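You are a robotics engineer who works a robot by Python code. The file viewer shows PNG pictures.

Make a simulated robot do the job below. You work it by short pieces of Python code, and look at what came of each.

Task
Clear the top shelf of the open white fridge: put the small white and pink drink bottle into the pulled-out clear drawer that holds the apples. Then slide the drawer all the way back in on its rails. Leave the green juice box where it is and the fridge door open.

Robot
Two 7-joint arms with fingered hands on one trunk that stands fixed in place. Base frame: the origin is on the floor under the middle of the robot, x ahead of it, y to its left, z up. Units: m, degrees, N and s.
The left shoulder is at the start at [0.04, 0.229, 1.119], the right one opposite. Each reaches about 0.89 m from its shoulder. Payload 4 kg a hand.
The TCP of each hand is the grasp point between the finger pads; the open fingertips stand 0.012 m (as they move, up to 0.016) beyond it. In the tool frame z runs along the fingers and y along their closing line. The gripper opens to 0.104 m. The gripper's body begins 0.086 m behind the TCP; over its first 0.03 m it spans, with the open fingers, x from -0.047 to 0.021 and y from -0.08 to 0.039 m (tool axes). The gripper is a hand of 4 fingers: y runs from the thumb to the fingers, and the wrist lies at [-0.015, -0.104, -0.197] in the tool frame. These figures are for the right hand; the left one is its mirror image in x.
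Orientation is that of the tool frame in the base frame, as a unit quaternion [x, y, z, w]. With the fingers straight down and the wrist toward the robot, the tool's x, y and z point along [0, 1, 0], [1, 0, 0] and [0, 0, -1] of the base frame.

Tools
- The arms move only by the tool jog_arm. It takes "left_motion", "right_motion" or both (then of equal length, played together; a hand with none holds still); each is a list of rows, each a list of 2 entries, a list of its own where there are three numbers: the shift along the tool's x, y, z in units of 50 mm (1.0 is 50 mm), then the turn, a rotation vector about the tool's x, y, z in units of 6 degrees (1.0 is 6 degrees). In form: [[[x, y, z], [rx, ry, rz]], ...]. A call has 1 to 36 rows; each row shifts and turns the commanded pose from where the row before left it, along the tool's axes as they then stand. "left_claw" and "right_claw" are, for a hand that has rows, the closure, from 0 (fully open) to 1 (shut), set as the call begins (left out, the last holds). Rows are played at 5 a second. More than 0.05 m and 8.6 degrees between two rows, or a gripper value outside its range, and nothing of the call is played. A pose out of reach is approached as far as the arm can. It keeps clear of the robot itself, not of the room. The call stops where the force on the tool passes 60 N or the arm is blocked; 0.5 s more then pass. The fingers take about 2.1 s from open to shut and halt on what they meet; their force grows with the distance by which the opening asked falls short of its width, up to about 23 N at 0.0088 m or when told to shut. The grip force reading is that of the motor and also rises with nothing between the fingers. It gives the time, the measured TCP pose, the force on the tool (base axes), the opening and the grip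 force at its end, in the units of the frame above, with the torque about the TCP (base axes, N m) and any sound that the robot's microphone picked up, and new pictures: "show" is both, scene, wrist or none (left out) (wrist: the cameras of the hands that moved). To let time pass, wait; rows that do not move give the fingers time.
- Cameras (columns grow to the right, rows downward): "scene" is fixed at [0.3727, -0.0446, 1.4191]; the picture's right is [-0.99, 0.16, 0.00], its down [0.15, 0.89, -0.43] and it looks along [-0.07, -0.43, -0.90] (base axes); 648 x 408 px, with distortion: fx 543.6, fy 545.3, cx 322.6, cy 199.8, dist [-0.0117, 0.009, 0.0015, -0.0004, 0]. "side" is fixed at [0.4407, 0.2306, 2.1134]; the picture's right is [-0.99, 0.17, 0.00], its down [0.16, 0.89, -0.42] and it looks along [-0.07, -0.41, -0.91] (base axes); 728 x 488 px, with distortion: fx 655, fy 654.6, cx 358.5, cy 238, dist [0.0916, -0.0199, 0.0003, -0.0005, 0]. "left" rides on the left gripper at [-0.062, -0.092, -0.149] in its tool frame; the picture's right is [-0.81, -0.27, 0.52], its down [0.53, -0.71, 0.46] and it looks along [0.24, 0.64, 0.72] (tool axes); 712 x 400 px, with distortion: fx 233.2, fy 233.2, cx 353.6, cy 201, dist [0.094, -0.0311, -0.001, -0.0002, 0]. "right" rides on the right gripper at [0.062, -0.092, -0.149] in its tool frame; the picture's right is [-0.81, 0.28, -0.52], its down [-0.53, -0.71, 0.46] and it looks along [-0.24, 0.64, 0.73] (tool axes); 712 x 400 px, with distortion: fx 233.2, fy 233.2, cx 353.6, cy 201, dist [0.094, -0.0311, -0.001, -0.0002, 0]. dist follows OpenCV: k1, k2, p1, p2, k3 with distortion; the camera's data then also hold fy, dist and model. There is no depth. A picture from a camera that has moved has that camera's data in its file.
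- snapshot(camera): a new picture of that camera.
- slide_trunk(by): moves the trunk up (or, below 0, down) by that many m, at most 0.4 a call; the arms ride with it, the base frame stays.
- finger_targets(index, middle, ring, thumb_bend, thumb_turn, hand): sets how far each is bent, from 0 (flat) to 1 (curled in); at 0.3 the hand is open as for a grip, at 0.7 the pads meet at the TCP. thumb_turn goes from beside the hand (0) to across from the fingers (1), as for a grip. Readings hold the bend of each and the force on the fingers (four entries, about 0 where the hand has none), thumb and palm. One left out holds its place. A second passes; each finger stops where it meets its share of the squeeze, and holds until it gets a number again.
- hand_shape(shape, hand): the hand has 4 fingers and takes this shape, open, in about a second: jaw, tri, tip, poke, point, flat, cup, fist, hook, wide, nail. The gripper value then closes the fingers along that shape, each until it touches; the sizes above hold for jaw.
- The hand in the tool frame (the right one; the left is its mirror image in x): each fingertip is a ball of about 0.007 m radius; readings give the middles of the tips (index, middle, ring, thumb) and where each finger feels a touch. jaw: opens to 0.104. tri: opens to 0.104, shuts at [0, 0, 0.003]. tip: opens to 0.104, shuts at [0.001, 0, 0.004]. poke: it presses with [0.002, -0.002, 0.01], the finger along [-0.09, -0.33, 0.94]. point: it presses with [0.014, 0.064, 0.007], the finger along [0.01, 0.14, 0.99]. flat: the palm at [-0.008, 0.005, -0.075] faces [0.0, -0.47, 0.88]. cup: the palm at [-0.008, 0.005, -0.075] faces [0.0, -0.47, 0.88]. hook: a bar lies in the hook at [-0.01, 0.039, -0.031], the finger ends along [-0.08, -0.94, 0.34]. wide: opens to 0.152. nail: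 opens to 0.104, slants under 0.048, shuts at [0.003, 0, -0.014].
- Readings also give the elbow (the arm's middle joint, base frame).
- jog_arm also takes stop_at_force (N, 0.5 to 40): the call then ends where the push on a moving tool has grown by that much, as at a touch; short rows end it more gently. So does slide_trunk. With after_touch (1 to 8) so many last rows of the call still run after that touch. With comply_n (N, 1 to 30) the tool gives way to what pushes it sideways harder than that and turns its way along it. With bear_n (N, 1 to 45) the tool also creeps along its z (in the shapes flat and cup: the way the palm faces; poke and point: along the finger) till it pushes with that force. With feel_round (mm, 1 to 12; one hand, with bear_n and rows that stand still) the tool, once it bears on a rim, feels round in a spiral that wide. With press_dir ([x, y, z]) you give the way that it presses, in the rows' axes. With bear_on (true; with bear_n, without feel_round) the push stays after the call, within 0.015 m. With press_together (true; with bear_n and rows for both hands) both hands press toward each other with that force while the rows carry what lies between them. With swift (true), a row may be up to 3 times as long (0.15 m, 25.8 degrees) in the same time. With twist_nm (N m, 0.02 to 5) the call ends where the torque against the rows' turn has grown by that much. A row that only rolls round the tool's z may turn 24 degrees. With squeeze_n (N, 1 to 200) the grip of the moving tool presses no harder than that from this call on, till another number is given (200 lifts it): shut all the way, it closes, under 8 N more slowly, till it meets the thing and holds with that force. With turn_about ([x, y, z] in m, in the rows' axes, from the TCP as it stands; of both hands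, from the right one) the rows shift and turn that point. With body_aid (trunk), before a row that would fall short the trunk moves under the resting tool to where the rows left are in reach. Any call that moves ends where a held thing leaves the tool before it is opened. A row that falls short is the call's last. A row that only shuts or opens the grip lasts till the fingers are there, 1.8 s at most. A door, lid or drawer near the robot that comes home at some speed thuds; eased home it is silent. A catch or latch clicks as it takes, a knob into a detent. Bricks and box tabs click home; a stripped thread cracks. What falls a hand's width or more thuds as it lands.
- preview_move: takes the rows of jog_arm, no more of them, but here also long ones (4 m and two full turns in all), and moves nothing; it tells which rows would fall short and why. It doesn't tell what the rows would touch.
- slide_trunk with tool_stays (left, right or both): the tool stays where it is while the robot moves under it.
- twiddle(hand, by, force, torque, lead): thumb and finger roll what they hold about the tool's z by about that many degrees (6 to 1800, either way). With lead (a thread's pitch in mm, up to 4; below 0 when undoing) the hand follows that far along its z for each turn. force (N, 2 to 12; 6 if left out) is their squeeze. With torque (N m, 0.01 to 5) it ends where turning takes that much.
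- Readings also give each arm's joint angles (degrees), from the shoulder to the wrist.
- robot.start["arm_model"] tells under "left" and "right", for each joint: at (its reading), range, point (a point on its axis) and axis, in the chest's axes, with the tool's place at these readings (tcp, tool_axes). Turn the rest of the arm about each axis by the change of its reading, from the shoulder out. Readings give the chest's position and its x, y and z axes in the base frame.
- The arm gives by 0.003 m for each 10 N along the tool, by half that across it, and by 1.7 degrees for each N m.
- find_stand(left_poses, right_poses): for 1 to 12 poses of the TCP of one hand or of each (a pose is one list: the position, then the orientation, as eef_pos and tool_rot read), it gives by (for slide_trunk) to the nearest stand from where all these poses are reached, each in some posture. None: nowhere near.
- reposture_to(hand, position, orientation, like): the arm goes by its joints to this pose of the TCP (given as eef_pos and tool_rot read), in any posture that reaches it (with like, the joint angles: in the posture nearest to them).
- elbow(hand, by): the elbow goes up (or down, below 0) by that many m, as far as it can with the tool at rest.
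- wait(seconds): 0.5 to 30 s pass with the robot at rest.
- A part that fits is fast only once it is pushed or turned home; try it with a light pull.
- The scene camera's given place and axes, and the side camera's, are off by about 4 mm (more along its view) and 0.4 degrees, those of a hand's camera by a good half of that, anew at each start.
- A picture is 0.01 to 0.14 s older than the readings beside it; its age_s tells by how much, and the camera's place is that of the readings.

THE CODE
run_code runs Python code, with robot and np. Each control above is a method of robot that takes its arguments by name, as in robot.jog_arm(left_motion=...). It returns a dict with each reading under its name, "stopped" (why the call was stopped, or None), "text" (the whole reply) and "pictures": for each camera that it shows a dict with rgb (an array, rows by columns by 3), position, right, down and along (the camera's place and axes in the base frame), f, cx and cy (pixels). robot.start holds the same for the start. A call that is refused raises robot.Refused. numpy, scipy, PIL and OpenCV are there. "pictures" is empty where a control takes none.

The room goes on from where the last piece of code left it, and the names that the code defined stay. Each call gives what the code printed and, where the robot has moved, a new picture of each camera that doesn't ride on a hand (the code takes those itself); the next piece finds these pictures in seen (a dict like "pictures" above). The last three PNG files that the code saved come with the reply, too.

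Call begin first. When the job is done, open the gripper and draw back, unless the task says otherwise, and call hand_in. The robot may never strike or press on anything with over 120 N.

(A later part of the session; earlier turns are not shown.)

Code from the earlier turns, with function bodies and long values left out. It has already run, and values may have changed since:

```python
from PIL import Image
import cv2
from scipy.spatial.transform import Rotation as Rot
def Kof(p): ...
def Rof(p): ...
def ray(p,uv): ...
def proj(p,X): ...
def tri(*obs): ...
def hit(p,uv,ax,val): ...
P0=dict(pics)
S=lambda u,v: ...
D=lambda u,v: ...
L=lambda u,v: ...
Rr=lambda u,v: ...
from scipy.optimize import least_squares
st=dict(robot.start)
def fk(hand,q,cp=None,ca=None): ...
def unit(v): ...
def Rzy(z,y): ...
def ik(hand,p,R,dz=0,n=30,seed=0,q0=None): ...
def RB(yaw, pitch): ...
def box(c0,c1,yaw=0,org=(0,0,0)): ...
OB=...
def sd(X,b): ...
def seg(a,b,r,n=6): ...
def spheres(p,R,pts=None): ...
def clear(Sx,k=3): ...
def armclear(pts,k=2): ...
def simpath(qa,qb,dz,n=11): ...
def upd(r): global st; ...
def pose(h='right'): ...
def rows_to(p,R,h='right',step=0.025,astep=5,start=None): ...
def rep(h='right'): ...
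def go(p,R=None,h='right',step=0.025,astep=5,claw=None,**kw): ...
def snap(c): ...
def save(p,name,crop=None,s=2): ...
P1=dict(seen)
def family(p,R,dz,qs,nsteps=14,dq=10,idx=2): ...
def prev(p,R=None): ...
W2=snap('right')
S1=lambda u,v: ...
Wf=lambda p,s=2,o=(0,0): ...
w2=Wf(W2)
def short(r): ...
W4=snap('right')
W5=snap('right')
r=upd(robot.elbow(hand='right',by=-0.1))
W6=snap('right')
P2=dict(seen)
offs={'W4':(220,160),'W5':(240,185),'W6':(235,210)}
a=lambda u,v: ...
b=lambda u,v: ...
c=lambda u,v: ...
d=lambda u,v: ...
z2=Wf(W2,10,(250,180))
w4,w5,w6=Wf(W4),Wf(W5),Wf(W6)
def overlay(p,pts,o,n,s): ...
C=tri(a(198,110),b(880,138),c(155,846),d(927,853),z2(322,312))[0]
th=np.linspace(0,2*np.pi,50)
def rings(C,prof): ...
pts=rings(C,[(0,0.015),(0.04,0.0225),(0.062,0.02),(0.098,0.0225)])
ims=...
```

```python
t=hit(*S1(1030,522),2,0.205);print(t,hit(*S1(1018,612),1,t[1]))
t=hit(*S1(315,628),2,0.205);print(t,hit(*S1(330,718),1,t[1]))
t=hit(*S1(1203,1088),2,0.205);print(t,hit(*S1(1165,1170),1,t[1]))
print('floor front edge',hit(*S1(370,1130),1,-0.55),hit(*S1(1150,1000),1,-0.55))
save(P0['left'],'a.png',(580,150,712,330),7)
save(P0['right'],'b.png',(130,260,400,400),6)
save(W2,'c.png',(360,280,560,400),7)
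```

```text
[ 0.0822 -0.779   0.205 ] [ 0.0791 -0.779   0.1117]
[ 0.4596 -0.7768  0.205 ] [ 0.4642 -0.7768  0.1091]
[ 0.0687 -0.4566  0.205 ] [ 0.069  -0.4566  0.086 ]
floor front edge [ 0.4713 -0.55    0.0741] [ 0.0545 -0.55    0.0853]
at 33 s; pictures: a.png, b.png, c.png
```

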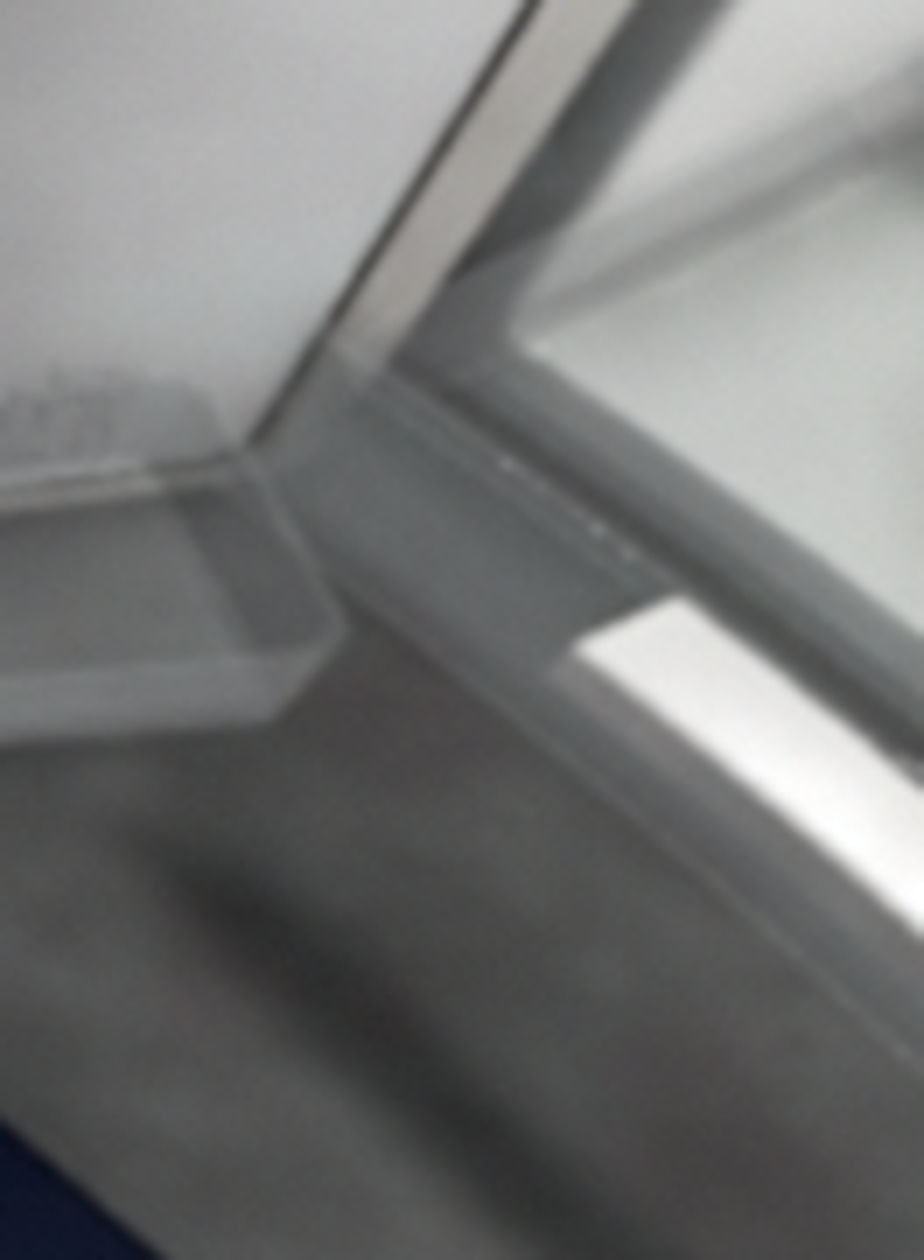

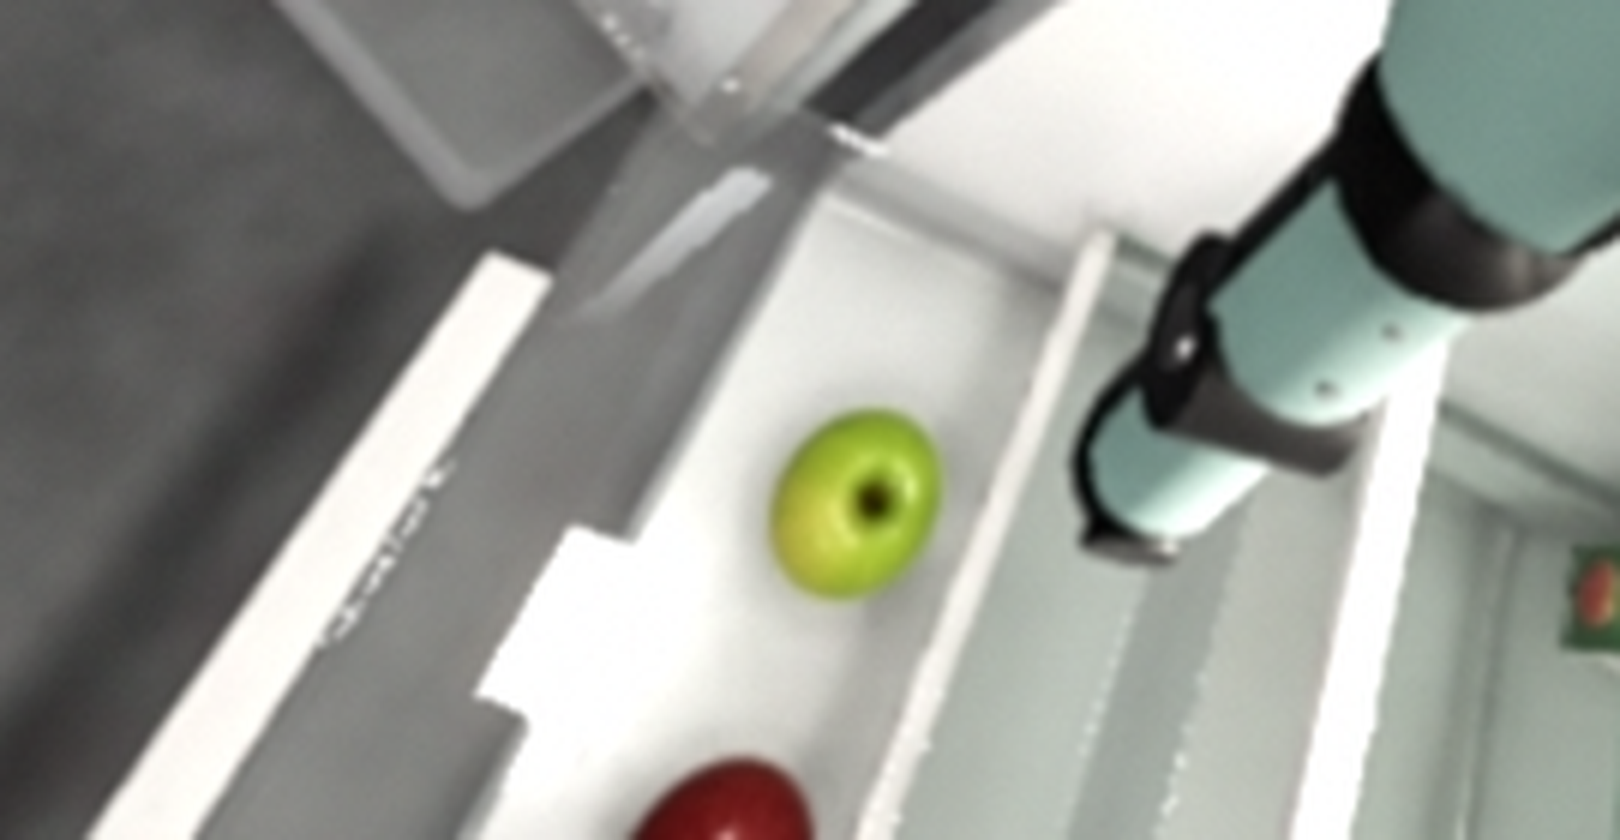

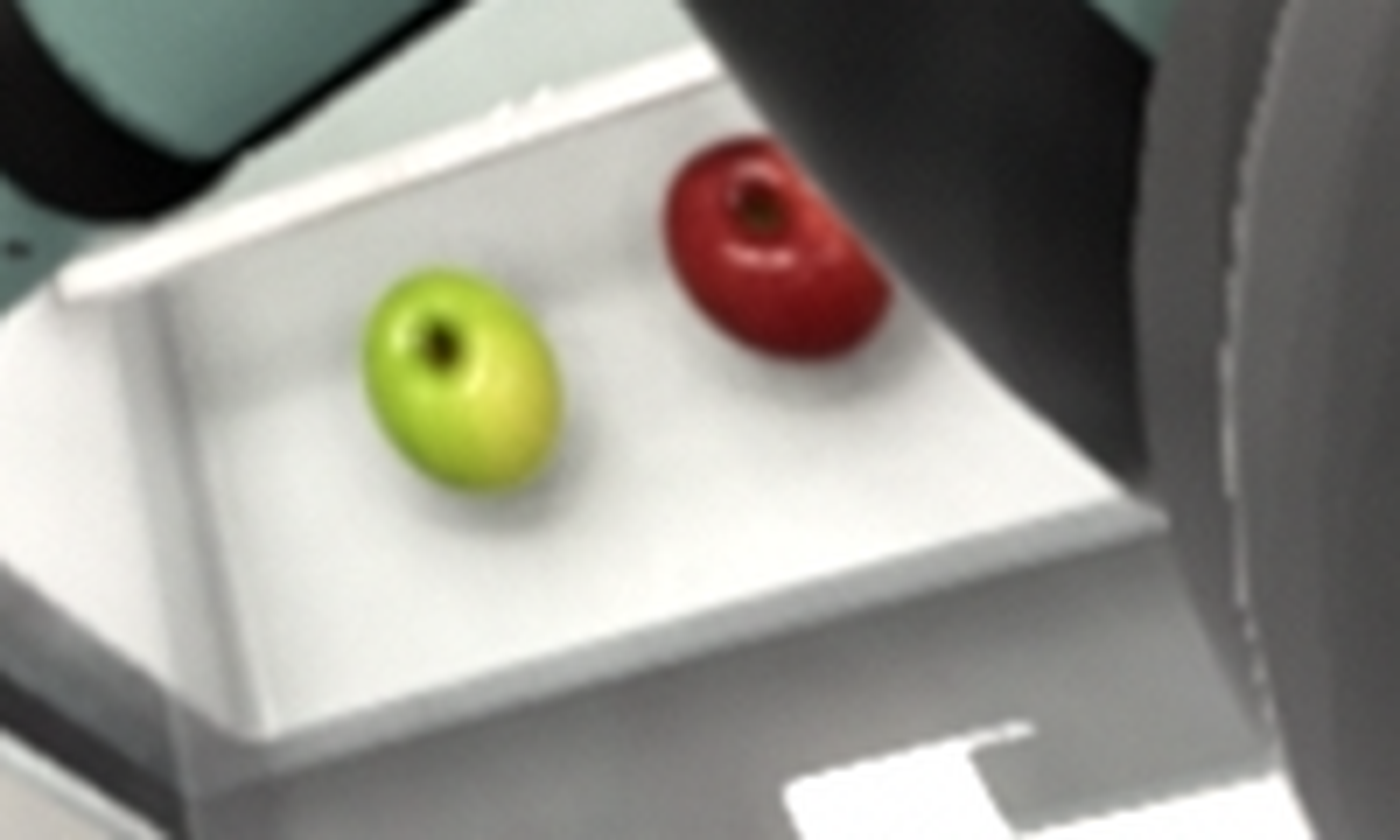

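```python
OB['wallP']=box((0.479,-1.1,0),(0.522,-0.55,0.885))
Rg=RB(2,14)
short(go((0.395,-0.684,0.59),Rg,step=0.008,astep=2,claw=0.15,stop_at_force=5))
r=upd(robot.elbow(hand='right',by=-0.05));rep();short(r)
W7=snap('right')
def bottle_overlay(p,C,name):
    im=np.array(Image.fromarray(p['rgb']).resize((1424,800),Image.BICUBIC))
    for u in (proj(p,rings(C,[(0,0.015),(0.04,0.023),(0.064,0.021),(0.1,0.023)]))+.5)*2-.5: cv2.circle(im,(int(u[0]),int(u[1])),1,(0,0,255),-1)
    pp,R=pose()
    for u in (proj(p,pp+np.array(st['right_fingertips'])@R.T)+.5)*2-.5: cv2.circle(im,(int(u[0]),int(u[1])),3,(255,0,0),-1)
    Image.fromarray(im).save(name)
bottle_overlay(W7,C,'wr.png');print(st['right_fingertips'])
```

```text
right t 35.4 stop None p [ 0.3971 -0.6823  0.5914] z [ 0.969 -0.038 -0.243] y [-0.037 -0.999  0.009] F [0.2, 0.0, -0.1] w 0.0876 q [-14.4, 20.5, 36.1, 71.6, 12.3, 6.5, 95.0] elb [-0.0119, -0.3628, 0.7425] chestz 1.0558 [('heater', -0.005), ('wallM', 0.018), ('tshelf', 0.021)]
  >> right joints allow a turn about the tool's z of: [150.0, -50.0]
  >> the right forearm leant on something, up to 12 N
right t 37.4 stop None p [ 0.3968 -0.6844  0.5902] z [ 0.969 -0.038 -0.245] y [-0.037 -0.999  0.009] F [0.4, -0.6, 0.2] w 0.0876 q [-8.4, 14.3, 47.1, 71.3, -58.8, 10.8, 154.4] elb [0.0127, -0.3352, 0.7259] chestz 1.0554 [('tshelf', 0.02), ('heater', 0.025), ('wallM', 0.028)]
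  >> right hand out of reach, approached as far as the arm can: row 1
  >> the right forearm leant on something, up to 12 N
[[0.0057, 0.0507, 0.0041], [-0.0106, 0.0503, 0.0038], [-0.027, 0.0525, 0.0001], [0.0005, -0.0531, 0.0032]]
at 37 s; pictures: scene, side, wr.png
```

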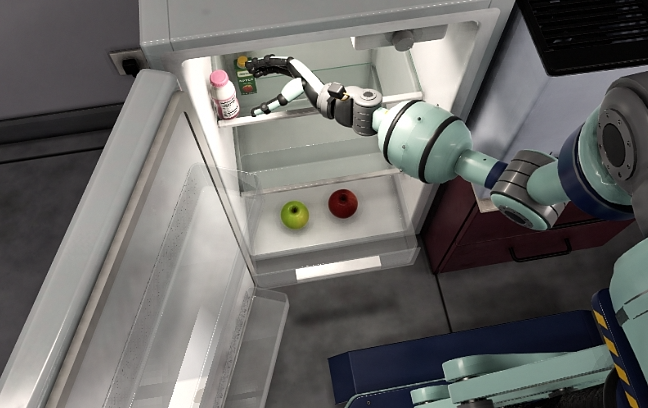

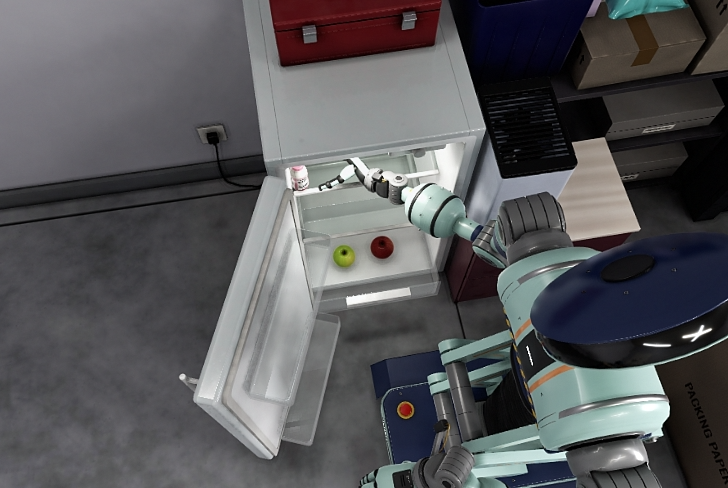

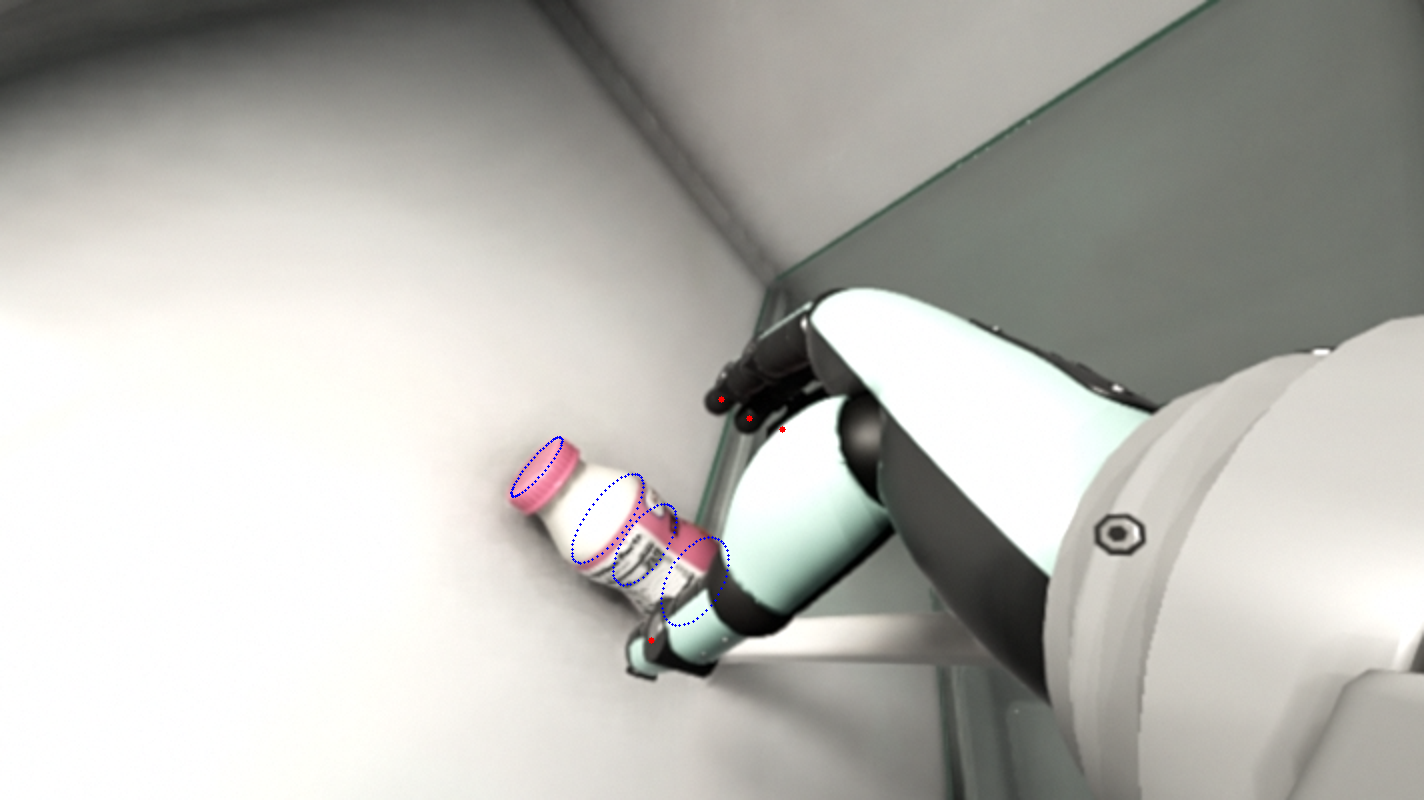

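```python
P3=dict(seen)
A=P2['scene']['rgb'][0:230,430:648];B=P3['scene']['rgb'][0:230,430:648];A0=P1['scene']['rgb'][0:230,430:648]
df=np.clip(np.abs(A0.astype(int)-B.astype(int))*4,0,255).astype(np.uint8)
Image.fromarray(np.hstack([A0,B,df])).resize((218*3*3,230*3),Image.LANCZOS).save('a.png')
A=P2['side']['rgb'][60:270,450:650];B=P3['side']['rgb'][60:270,450:650]
df=np.clip(np.abs(A.astype(int)-B.astype(int))*4,0,255).astype(np.uint8)
Image.fromarray(np.hstack([A,B,df])).resize((1800,630),Image.LANCZOS).save('b.png')
r=upd(robot.wait(seconds=0.5));short(r)
```

```text
at 38 s; pictures: scene, side, a.png, b.png
```

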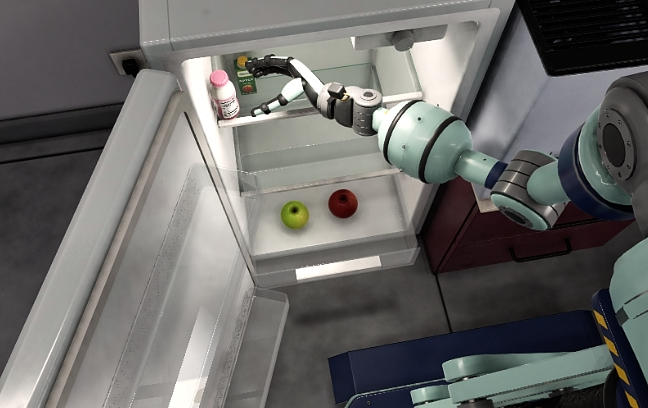

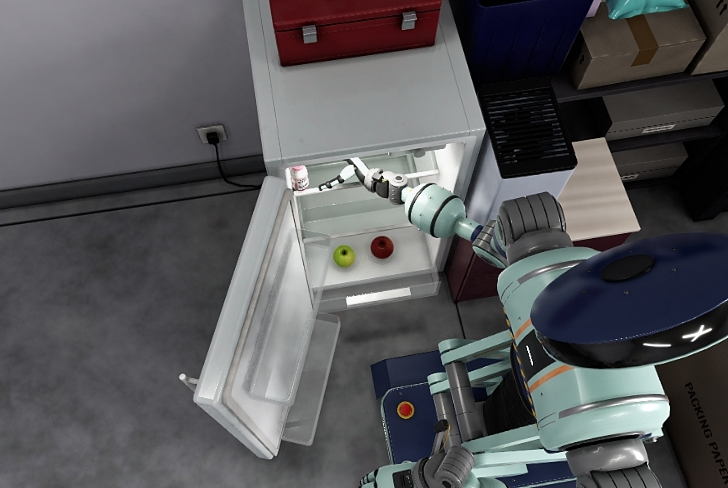

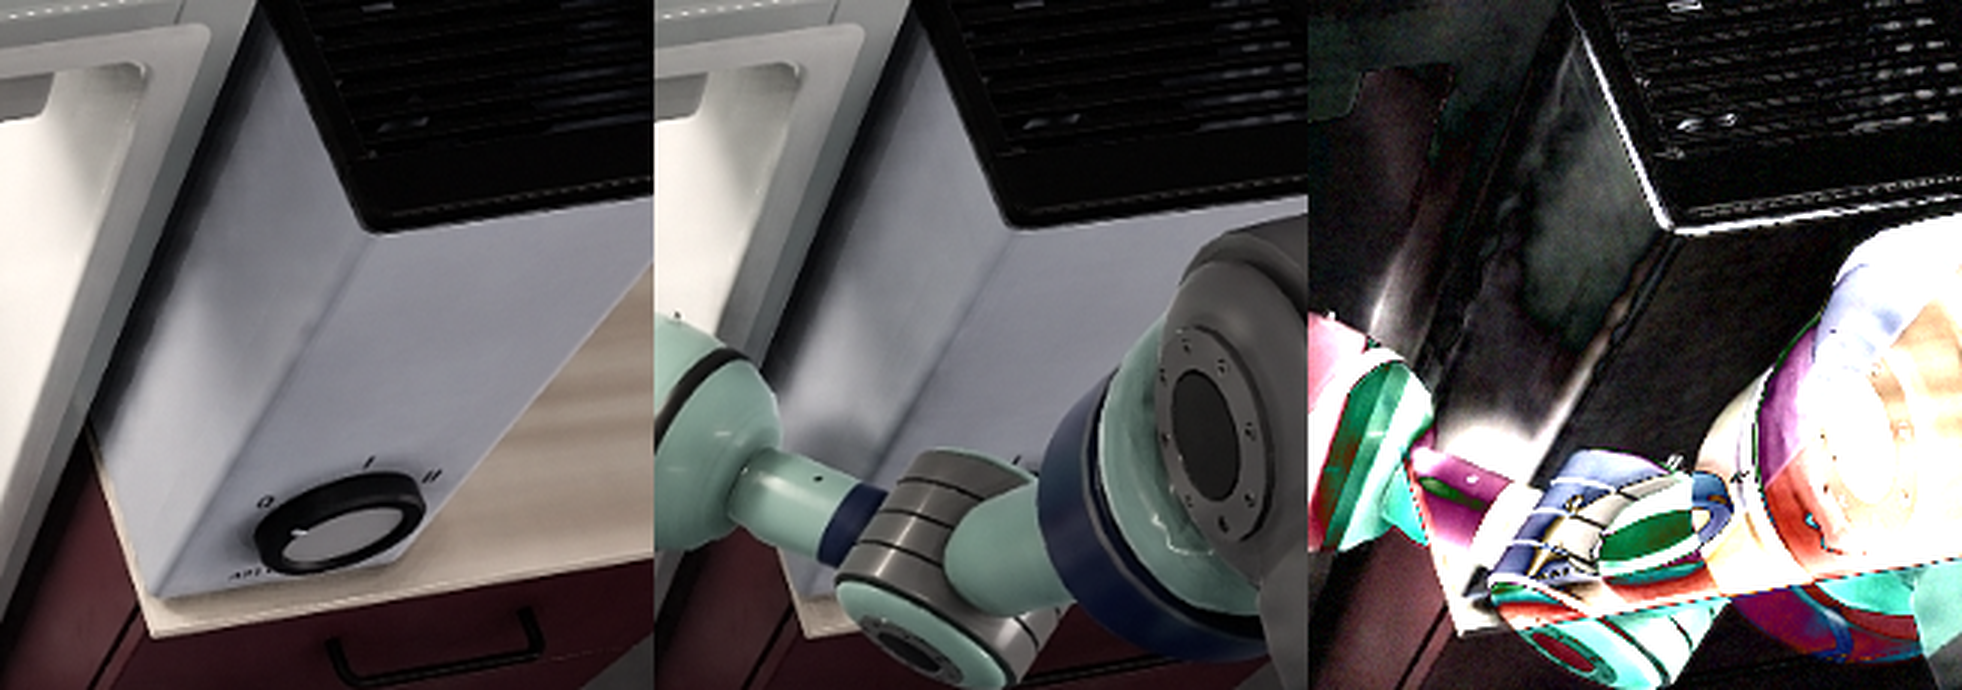

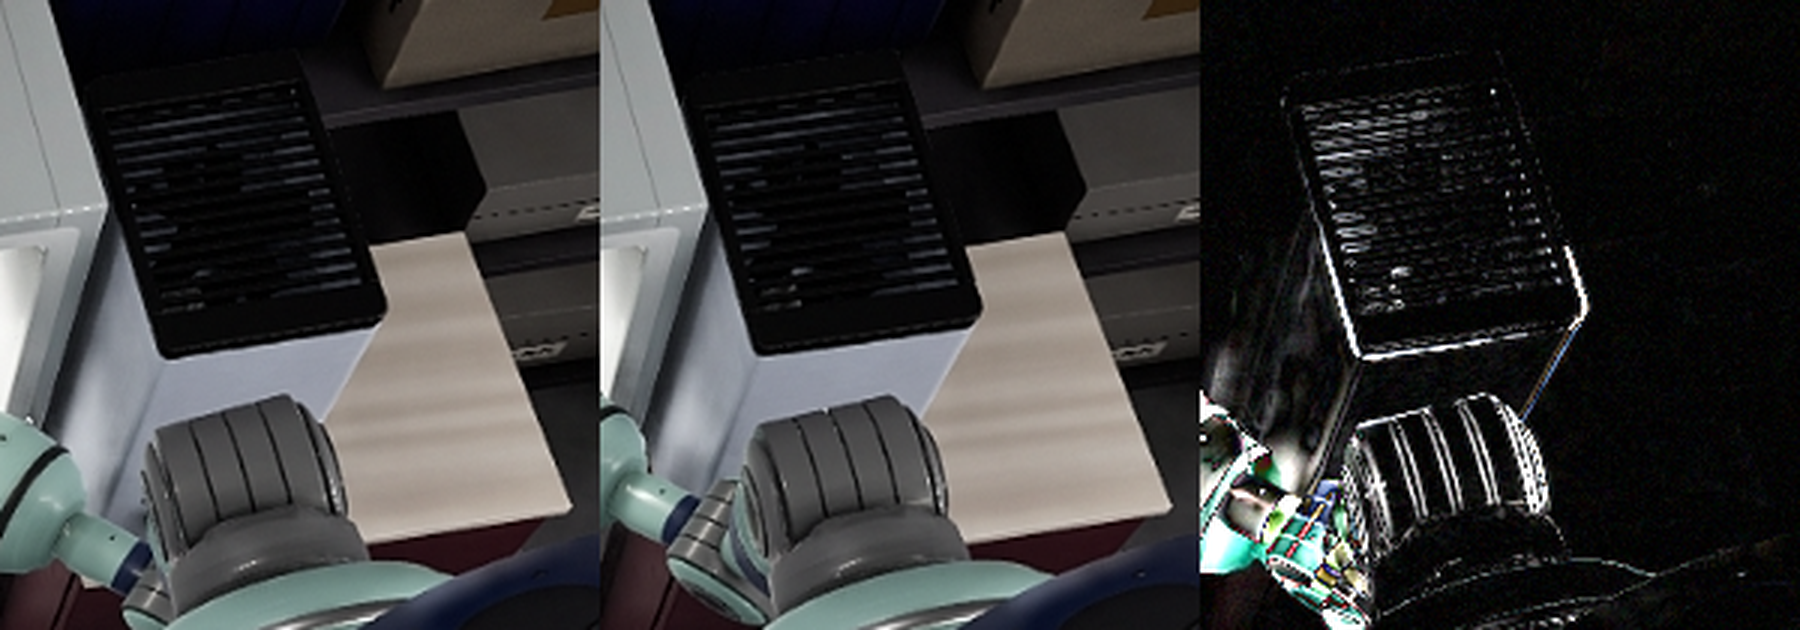

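```python
def armc():
    return armclear(fk('right',st['right_joint angles'])[2],1)[0]
def gmove(p,R=None,seglen=0.02,segang=5,minc=0.02,step=0.01,astep=2.5,quiet=False,**kw):
    p0,R0=pose();p=np.array(p,float);R=R0 if R is None else R
    rv=Rot.from_matrix(R0.T@R).as_rotvec()
    n=int(max(1,np.ceil(np.linalg.norm(p-p0)/seglen),np.ceil(np.degrees(np.linalg.norm(rv))/segang)))
    c0=armc()[1]
    for i in range(1,n+1):
        pi=p0+(p-p0)*i/n;Ri=R0@Rot.from_rotvec(rv*i/n).as_matrix()
        r=upd(robot.jog_arm(right_motion=rows_to(pi,Ri,step=step,astep=astep),**kw))
        c=armc();print('  ',i,n,pose()[0],np.round(st['right_joint angles']),st['right_elbow'],c,st['right_force'],st['right_gripper_width'])
        bad=[l for l in r['text'].split('\n') if not l.startswith(('left_','right_','chest','t:','trunk travel','right joints allow'))]
        if r['stopped'] or bad or (c[1]<minc and c[1]<c0):
            print('HALT',r['stopped'],bad,c);rep();return False
        c0=c[1]
    rep();return True
gmove((0.395,-0.64,0.625),RB(14,26))
dz=st['chest position'][2]-robot.start['chest position'][2]
pm,Rm,_=fk('right',st['right_joint angles'],np.array(robot.start['chest position'])+[0,0,dz]);print(pm-pose()[0])
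fam=family(pm,Rm,dz,st['right_joint angles'],nsteps=7,dq=10)
```

```text
1 4 [ 0.3951 -0.6733  0.5983] [-16.  18.  36.  79. -56.  -5. 162.] [-0.0245, -0.3535, 0.738] ('heater', -0.001) [-0.5, 0.3, -0.1] 0.0876
HALT None [] ('heater', -0.001)
right t 38.8 stop None p [ 0.3951 -0.6733  0.5983] z [ 0.951 -0.082 -0.297] y [-0.086 -0.996  0.002] F [-0.5, 0.3, -0.1] w 0.0876 q [-16.0, 18.5, 36.0, 79.3, -55.9, -4.7, 161.5] elb [-0.0245, -0.3535, 0.738] chestz 1.0554 [('heater', -0.001), ('tshelf', 0.029), ('wallM', 0.029)]
[-0.0065 -0.0012  0.007 ]
[-16.  18.  36.  79. -56.  -5. 162.] True 0.0 [-0.02 -0.36  0.74] [ 0.2  -0.55  0.65] [('heater', 0.0), ('wallM', 0.03)]
[ -10.   12.   46.   79. -118.    6.  212.] False 0.0 [ 0.   -0.32  0.72] [ 0.2  -0.55  0.65] [('heater', 0.032), ('wallM', 0.043)]
[  -3.    6.   56.   79. -108.   15.  192.] False 0.0 [ 0.04 -0.29  0.72] [ 0.2  -0.55  0.65] [('wallM', 0.056), ('heater', 0.064)]
[   4.    2.   66.   79. -110.   23.  183.] False 0.0 [ 0.08 -0.27  0.71] [ 0.2  -0.55  0.65] [('wallM', 0.069), ('thermo', 0.075)]
[  11.   -0.   76.   79. -113.   31.  176.] False 0.0 [ 0.12 -0.26  0.72] [ 0.2  -0.55  0.65] [('thermo', 0.077), ('wallM', 0.081)]
[  19.   -1.   86.   79. -117.   38.  170.] True 0.0 [ 0.15 -0.25  0.73] [ 0.2  -0.55  0.65] [('thermo', 0.076), ('wallM', 0.091)]
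[  26.   -1.   96.   79. -122.   46.  164.] True 0.0 [ 0.19 -0.25  0.75] [ 0.2  -0.55  0.65] [('thermo', 0.073), ('wallM', 0.099)]
at 39 s; pictures: scene, side
```

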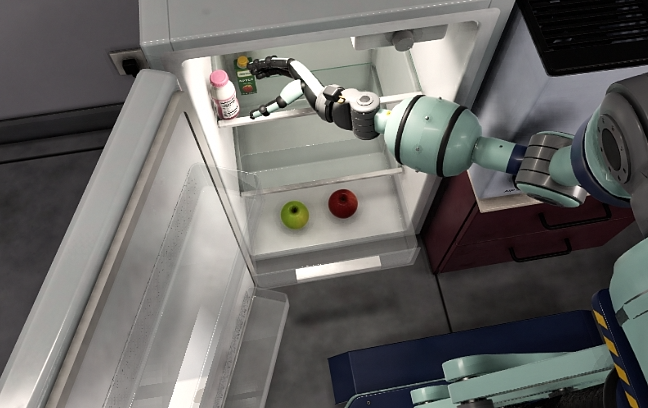

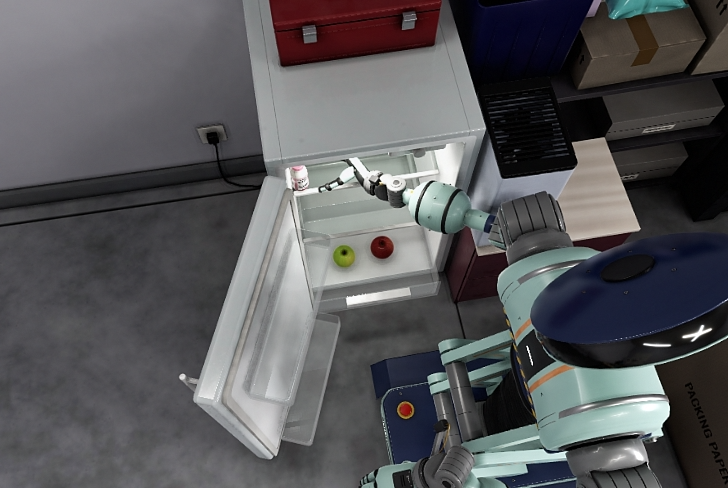

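```python
OB['bottle']=box((0.433,-0.709,0.53),(0.479,-0.662,0.636))
def plan_rep(p,R,qs,j3):
    dz=st['chest position'][2]-robot.start['chest position'][2];cp=np.array(robot.start['chest position'])+[0,0,dz]
    pm,Rm,_=fk('right',st['right_joint angles'],cp);p0,R0=pose();off=p0-pm;Ro=R0.T@Rm
    def f(x):
        pp,RR,_=fk('right',x,cp); return np.r_[(pp+off-p),0.2*Rot.from_matrix(RR@(R@Ro).T).as_rotvec(),1e-3*(x[2]-j3)]
    s=least_squares(f,np.array(qs,float));print('q',s.x.round(1),np.linalg.norm(s.fun))
    qa=np.array(st['right_joint angles'])
    for t in np.linspace(0,1,9):
        q=qa*(1-t)+s.x*t;pp,RR,pts=fk('right',q,cp)
        print(round(t,2),pp+off,pts[3].round(3),clear(spheres(pp+off,RR),2),armclear(pts))
    return s.x
pt=np.array([0.385,-0.66,0.625]);Rt=RB(8,19)
q1=plan_rep(pt,Rt,[-3,6,56,79,72,-15,12],55)
q2=plan_rep(pt,Rt,[11,0,76,79,67,-31,-4],76)
```

```text
q [ -5.6   2.8  55.   90.3  37.  -16.1  46.9] 1.1709162126833572e-06
0.0 [ 0.3951 -0.6733  0.5983] [-0.024 -0.356  0.74 ] [('tshelf', 0.028), ('bottle', 0.037)] [('heater', 0.0), ('wallM', 0.03)]
0.12 [ 0.392  -0.6795  0.6046] [-0.019 -0.346  0.736] [('tshelf', 0.035), ('bottle', 0.041)] [('heater', 0.009), ('wallM', 0.035)]
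0.25 [ 0.3884 -0.6836  0.6083] [-0.013 -0.335  0.731] [('bottle', 0.038), ('thermo', 0.039)] [('heater', 0.017), ('wallM', 0.041)]
0.38 [ 0.3852 -0.6852  0.6101] [-0.007 -0.325  0.727] [('thermo', 0.036), ('bottle', 0.038)] [('heater', 0.026), ('wallM', 0.045)]
0.5 [ 0.3828 -0.6843  0.611 ] [-0.001 -0.315  0.723] [('thermo', 0.033), ('bottle', 0.04)] [('heater', 0.035), ('wallM', 0.05)]
0.62 [ 0.3818 -0.6808  0.612 ] [ 0.005 -0.304  0.72 ] [('thermo', 0.031), ('tshelf', 0.042)] [('heater', 0.044), ('wallM', 0.055)]
0.75 [ 0.382  -0.6752  0.6141] [ 0.011 -0.293  0.717] [('thermo', 0.027), ('tshelf', 0.044)] [('heater', 0.053), ('thermo', 0.055)]
0.88 [ 0.3833 -0.668   0.6182] [ 0.018 -0.282  0.715] [('thermo', 0.024), ('tshelf', 0.048)] [('thermo', 0.053), ('heater', 0.061)]
1.0 [ 0.385 -0.66   0.625] [ 0.024 -0.271  0.713] [('thermo', 0.02), ('bottle', 0.045)] [('thermo', 0.051), ('heater', 0.067)]
q [ 11.5  -5.1  76.   90.3  52.1 -31.2  10.1] 1.425474361332974e-08
0.0 [ 0.3951 -0.6733  0.5983] [-0.024 -0.356  0.74 ] [('tshelf', 0.028), ('bottle', 0.037)] [('heater', 0.0), ('wallM', 0.03)]
0.12 [ 0.3881 -0.6967  0.6131] [-0.008 -0.341  0.732] [('bottle', 0.028), ('thermo', 0.038)] [('heater', 0.017), ('wallM', 0.039)]
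0.25 [ 0.3785 -0.7126  0.6181] [ 0.009 -0.326  0.725] [('bottle', 0.026), ('thermo', 0.033)] [('heater', 0.034), ('wallM', 0.047)]
0.38 [ 0.3701 -0.7195  0.616 ] [ 0.026 -0.311  0.72 ] [('thermo', 0.03), ('bottle', 0.03)] [('thermo', 0.048), ('heater', 0.051)]
0.5 [ 0.366  -0.7175  0.6105] [ 0.044 -0.295  0.716] [('thermo', 0.029), ('bottle', 0.034)] [('thermo', 0.044), ('wallM', 0.062)]
0.62 [ 0.3669 -0.7081  0.606 ] [ 0.063 -0.279  0.714] [('thermo', 0.028), ('tshelf', 0.033)] [('thermo', 0.041), ('wallM', 0.069)]
0.75 [ 0.3721 -0.6936  0.6058] [ 0.081 -0.262  0.714] [('thermo', 0.026), ('tshelf', 0.032)] [('thermo', 0.041), ('wallM', 0.077)]
0.88 [ 0.3791 -0.6767  0.612 ] [ 0.099 -0.245  0.715] [('thermo', 0.023), ('tshelf', 0.039)] [('thermo', 0.045), ('wallM', 0.086)]
1.0 [ 0.385 -0.66   0.625] [ 0.117 -0.228  0.719] [('thermo', 0.02), ('bottle', 0.045)] [('thermo', 0.051), ('wallM', 0.096)]
at 39 s; pictures: none, as the robot has not moved
```

```python
pt=np.array([0.383,-0.665,0.61]);Rt=RB(8,18)
q1=plan_rep(pt,Rt,q1,57)
def repo(p,R,q):
    r=upd(robot.reposture_to(hand='right',position=list(map(float,p)),orientation=Rot.from_matrix(R).as_quat().tolist(),like=list(map(float,q))));rep();short(r);return r
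r=repo(pt,Rt,q1)
```

```text
q [ -4.    2.7  57.   86.   52.2 -14.5  30.4] 5.007219196563098e-08
0.0 [ 0.3951 -0.6733  0.5983] [-0.024 -0.356  0.74 ] [('tshelf', 0.028), ('bottle', 0.037)] [('heater', 0.0), ('wallM', 0.03)]
0.12 [ 0.3907 -0.6811  0.6015] [-0.018 -0.346  0.735] [('tshelf', 0.032), ('bottle', 0.04)] [('heater', 0.009), ('wallM', 0.035)]
0.25 [ 0.3863 -0.6863  0.6021] [-0.011 -0.336  0.731] [('tshelf', 0.033), ('bottle', 0.038)] [('heater', 0.018), ('wallM', 0.039)]
0.38 [ 0.3826 -0.6883  0.6009] [-0.004 -0.325  0.726] [('tshelf', 0.031), ('bottle', 0.038)] [('heater', 0.027), ('wallM', 0.044)]
0.5 [ 0.3803 -0.6874  0.5993] [ 0.003 -0.315  0.723] [('tshelf', 0.029), ('bottle', 0.04)] [('heater', 0.036), ('wallM', 0.048)]
0.62 [ 0.3796 -0.6837  0.5984] [ 0.01  -0.304  0.719] [('tshelf', 0.028), ('thermo', 0.039)] [('heater', 0.045), ('wallM', 0.052)]
0.75 [ 0.3802 -0.6782  0.5994] [ 0.018 -0.293  0.717] [('tshelf', 0.028), ('thermo', 0.037)] [('heater', 0.055), ('wallM', 0.056)]
0.88 [ 0.3816 -0.6716  0.6031] [ 0.025 -0.282  0.714] [('tshelf', 0.032), ('thermo', 0.035)] [('wallM', 0.061), ('heater', 0.063)]
1.0 [ 0.383 -0.665  0.61 ] [ 0.033 -0.271  0.713] [('thermo', 0.032), ('tshelf', 0.04)] [('wallM', 0.066), ('thermo', 0.067)]
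right t 42.4 stop None p [ 0.3836 -0.6638  0.6105] z [ 0.942 -0.128 -0.309] y [-0.134 -0.991  0.001] F [0.7, -0.1, 0.8] w 0.0876 q [-4.4, 2.8, 56.8, 86.1, 52.1, -14.6, 30.7] elb [0.0315, -0.2726, 0.7111] chestz 1.0534 [('thermo', 0.031), ('tshelf', 0.041), ('bottle', 0.046)]
at 42 s; pictures: scene, side
```

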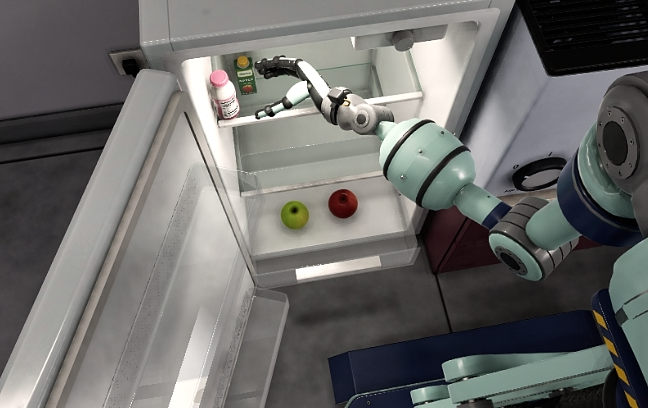

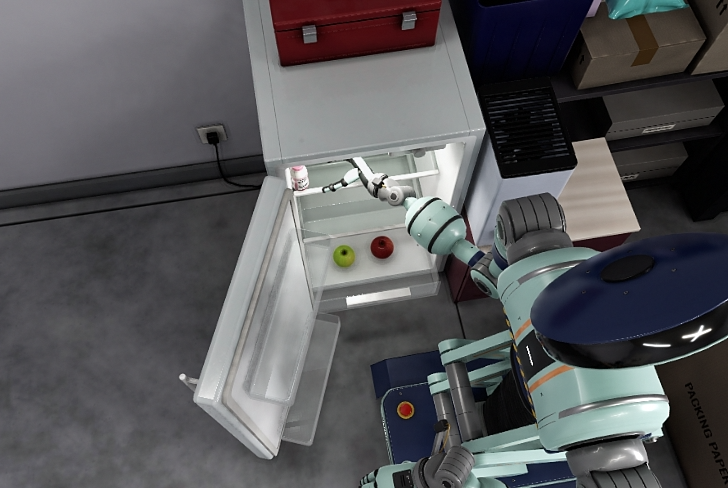

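```python
q1=plan_rep(pt,Rt,q1,77);r=repo(pt,Rt,q1)
q1=plan_rep(pt,Rt,q1,100);r=repo(pt,Rt,q1)
```

```text
q [ 11.3  -3.9  77.   85.9  59.2 -30.1   3.3] 1.1600100612679007e-06
0.0 [ 0.3836 -0.6638  0.6105] [ 0.031 -0.272  0.711] [('thermo', 0.031), ('tshelf', 0.041)] [('wallM', 0.065), ('heater', 0.068)]
0.12 [ 0.3831 -0.6673  0.6118] [ 0.042 -0.268  0.71 ] [('thermo', 0.03), ('tshelf', 0.042)] [('wallM', 0.067), ('thermo', 0.067)]
0.25 [ 0.3826 -0.6698  0.6127] [ 0.052 -0.263  0.71 ] [('thermo', 0.029), ('tshelf', 0.043)] [('thermo', 0.065), ('wallM', 0.069)]
0.38 [ 0.3822 -0.6713  0.6131] [ 0.063 -0.259  0.71 ] [('thermo', 0.028), ('tshelf', 0.043)] [('thermo', 0.064), ('wallM', 0.072)]
0.5 [ 0.3819 -0.6719  0.6131] [ 0.073 -0.254  0.71 ] [('thermo', 0.028), ('tshelf', 0.043)] [('thermo', 0.064), ('wallM', 0.074)]
0.62 [ 0.3818 -0.6715  0.6127] [ 0.084 -0.25   0.711] [('thermo', 0.028), ('tshelf', 0.043)] [('thermo', 0.065), ('wallM', 0.078)]
0.75 [ 0.3819 -0.6702  0.6121] [ 0.095 -0.245  0.713] [('thermo', 0.029), ('tshelf', 0.042)] [('thermo', 0.066), ('wallM', 0.081)]
0.88 [ 0.3823 -0.6681  0.6111] [ 0.105 -0.241  0.714] [('thermo', 0.03), ('tshelf', 0.041)] [('thermo', 0.067), ('wallM', 0.085)]
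1.0 [ 0.383 -0.665  0.61 ] [ 0.115 -0.236  0.716] [('thermo', 0.032), ('tshelf', 0.04)] [('thermo', 0.07), ('wallM', 0.09)]
right t 43.3 stop None p [ 0.3841 -0.6652  0.6097] z [ 0.94  -0.139 -0.311] y [-0.145 -0.989  0.003] F [0.0, 0.1, -0.1] w 0.0876 q [3.5, -1.5, 66.8, 86.1, 58.4, -22.1, 14.1] elb [0.0729, -0.2516, 0.7115] chestz 1.0538 [('thermo', 0.032), ('tshelf', 0.04), ('bottle', 0.047)]
q [ 29.8  -4.5 100.   86.2  53.1 -47.3 -14.3] 2.6038670962408897e-11
0.0 [ 0.3841 -0.6652  0.6097] [ 0.074 -0.249  0.711] [('thermo', 0.033), ('tshelf', 0.04)] [('thermo', 0.07), ('wallM', 0.08)]
0.12 [ 0.3826 -0.6731  0.6147] [ 0.091 -0.247  0.713] [('thermo', 0.028), ('tshelf', 0.046)] [('thermo', 0.064), ('wallM', 0.08)]
0.25 [ 0.3808 -0.6789  0.6181] [ 0.109 -0.246  0.716] [('thermo', 0.025), ('bottle', 0.048)] [('thermo', 0.059), ('wallM', 0.082)]
0.38 [ 0.3792 -0.6824  0.6198] [ 0.126 -0.244  0.719] [('thermo', 0.023), ('bottle', 0.046)] [('thermo', 0.057), ('wallM', 0.084)]
0.5 [ 0.3779 -0.6836  0.62  ] [ 0.143 -0.242  0.724] [('thermo', 0.022), ('bottle', 0.046)] [('thermo', 0.056), ('wallM', 0.088)]
0.62 [ 0.3774 -0.6825  0.6189] [ 0.16 -0.24  0.73] [('thermo', 0.022), ('bottle', 0.048)] [('thermo', 0.057), ('wallM', 0.09)]
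0.75 [ 0.3779 -0.679   0.6167] [ 0.176 -0.238  0.736] [('thermo', 0.024), ('tshelf', 0.048)] [('thermo', 0.06), ('wallM', 0.09)]
0.88 [ 0.3797 -0.6731  0.6136] [ 0.192 -0.235  0.743] [('thermo', 0.027), ('tshelf', 0.044)] [('thermo', 0.064), ('wallM', 0.091)]
1.0 [ 0.383 -0.665  0.61 ] [ 0.208 -0.233  0.752] [('thermo', 0.031), ('tshelf', 0.04)] [('thermo', 0.069), ('wallM', 0.093)]
right t 46.0 stop None p [ 0.3843 -0.6641  0.6112] z [ 0.942 -0.135 -0.307] y [-0.141 -0.99   0.004] F [-0.3, 0.7, 0.0] w 0.0876 q [40.1, -1.5, 112.9, 86.1, 47.8, -55.8, -24.2] elb [0.2536, -0.2491, 0.7825] chestz 1.0553 [('thermo', 0.031), ('tshelf', 0.042), ('bottle', 0.046)]
at 46 s; pictures: scene, side
```

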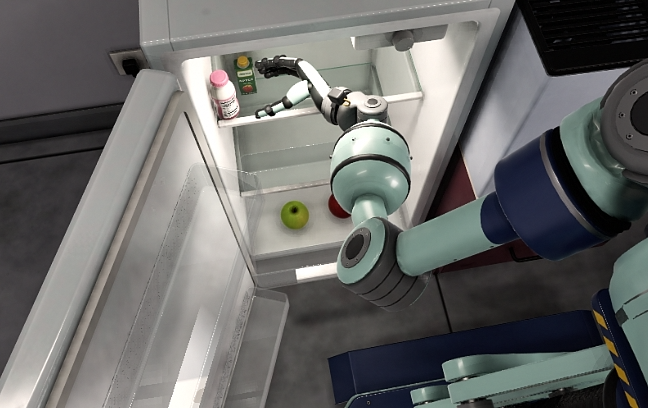

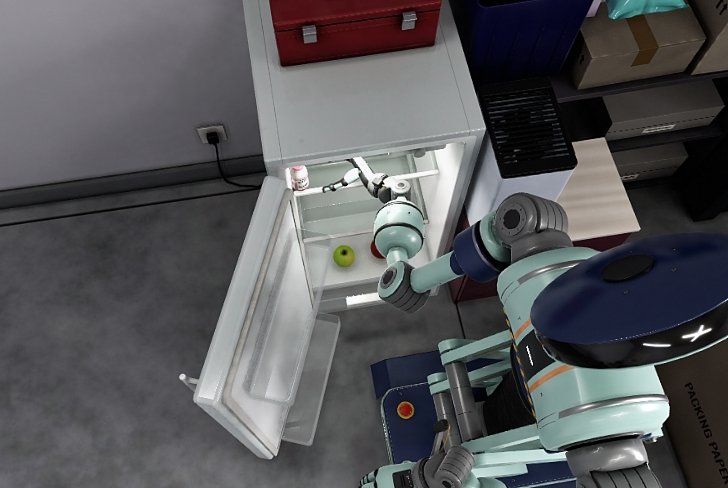

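```python
del OB['bottle']
if gmove((0.395,-0.6855,0.588),Rg,seglen=0.02):
    gmove((0.425,-0.6855,0.582),Rg,seglen=0.016,stop_at_force=3)
W8=snap('right');bottle_overlay(W8,C,'wr.png');print(st['right_finger forces'])
```

```text
1 2 [ 0.3872 -0.6744  0.5977] [ 37.   2. 112.  79.  50. -57. -26.] [0.2411, -0.2703, 0.7772] ('thermo', 0.064) [0.6, 0.3, 0.2] 0.0876
   2 2 [ 0.3947 -0.6869  0.5886] [ 35.   6. 112.  71.  54. -58. -29.] [0.2223, -0.2959, 0.77] ('thermo', 0.06) [-0.2, -0.1, 0.4] 0.0876
right t 47.4 stop None p [ 0.3947 -0.6869  0.5886] z [ 0.969 -0.036 -0.244] y [-0.036 -0.999  0.005] F [-0.2, -0.1, 0.4] w 0.0876 q [34.9, 6.4, 111.9, 70.6, 53.9, -58.3, -29.1] elb [0.2223, -0.2959, 0.77] chestz 1.0553 [('tshelf', 0.018), ('thermo', 0.057), ('wallP', 0.069)]
   1 2 [ 0.4115 -0.6854  0.5845] [ 36.   7. 112.  68.  53. -57. -31.] [0.2335, -0.3005, 0.7742] ('thermo', 0.06) [0.1, -0.5, 0.2] 0.0876
   2 2 [ 0.4246 -0.6865  0.583 ] [ 37.   7. 112.  66.  53. -55. -32.] [0.2325, -0.3005, 0.7805] ('thermo', 0.059) [-0.4, 0.1, 0.0] 0.0876
right t 49.7 stop None p [ 0.4246 -0.6865  0.583 ] z [ 0.97  -0.034 -0.241] y [-0.036 -0.999 -0.003] F [-0.4, 0.1, 0.0] w 0.0876 q [37.1, 7.2, 111.9, 66.5, 53.3, -55.2, -32.1] elb [0.2325, -0.3005, 0.7805] chestz 1.0556 [('tshelf', 0.012), ('wallP', 0.039), ('thermo', 0.059)]
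[0.1, 0.0, 0.0, 0.0, 0.1, 0.1]
at 50 s; pictures: scene, side, wr.png
```

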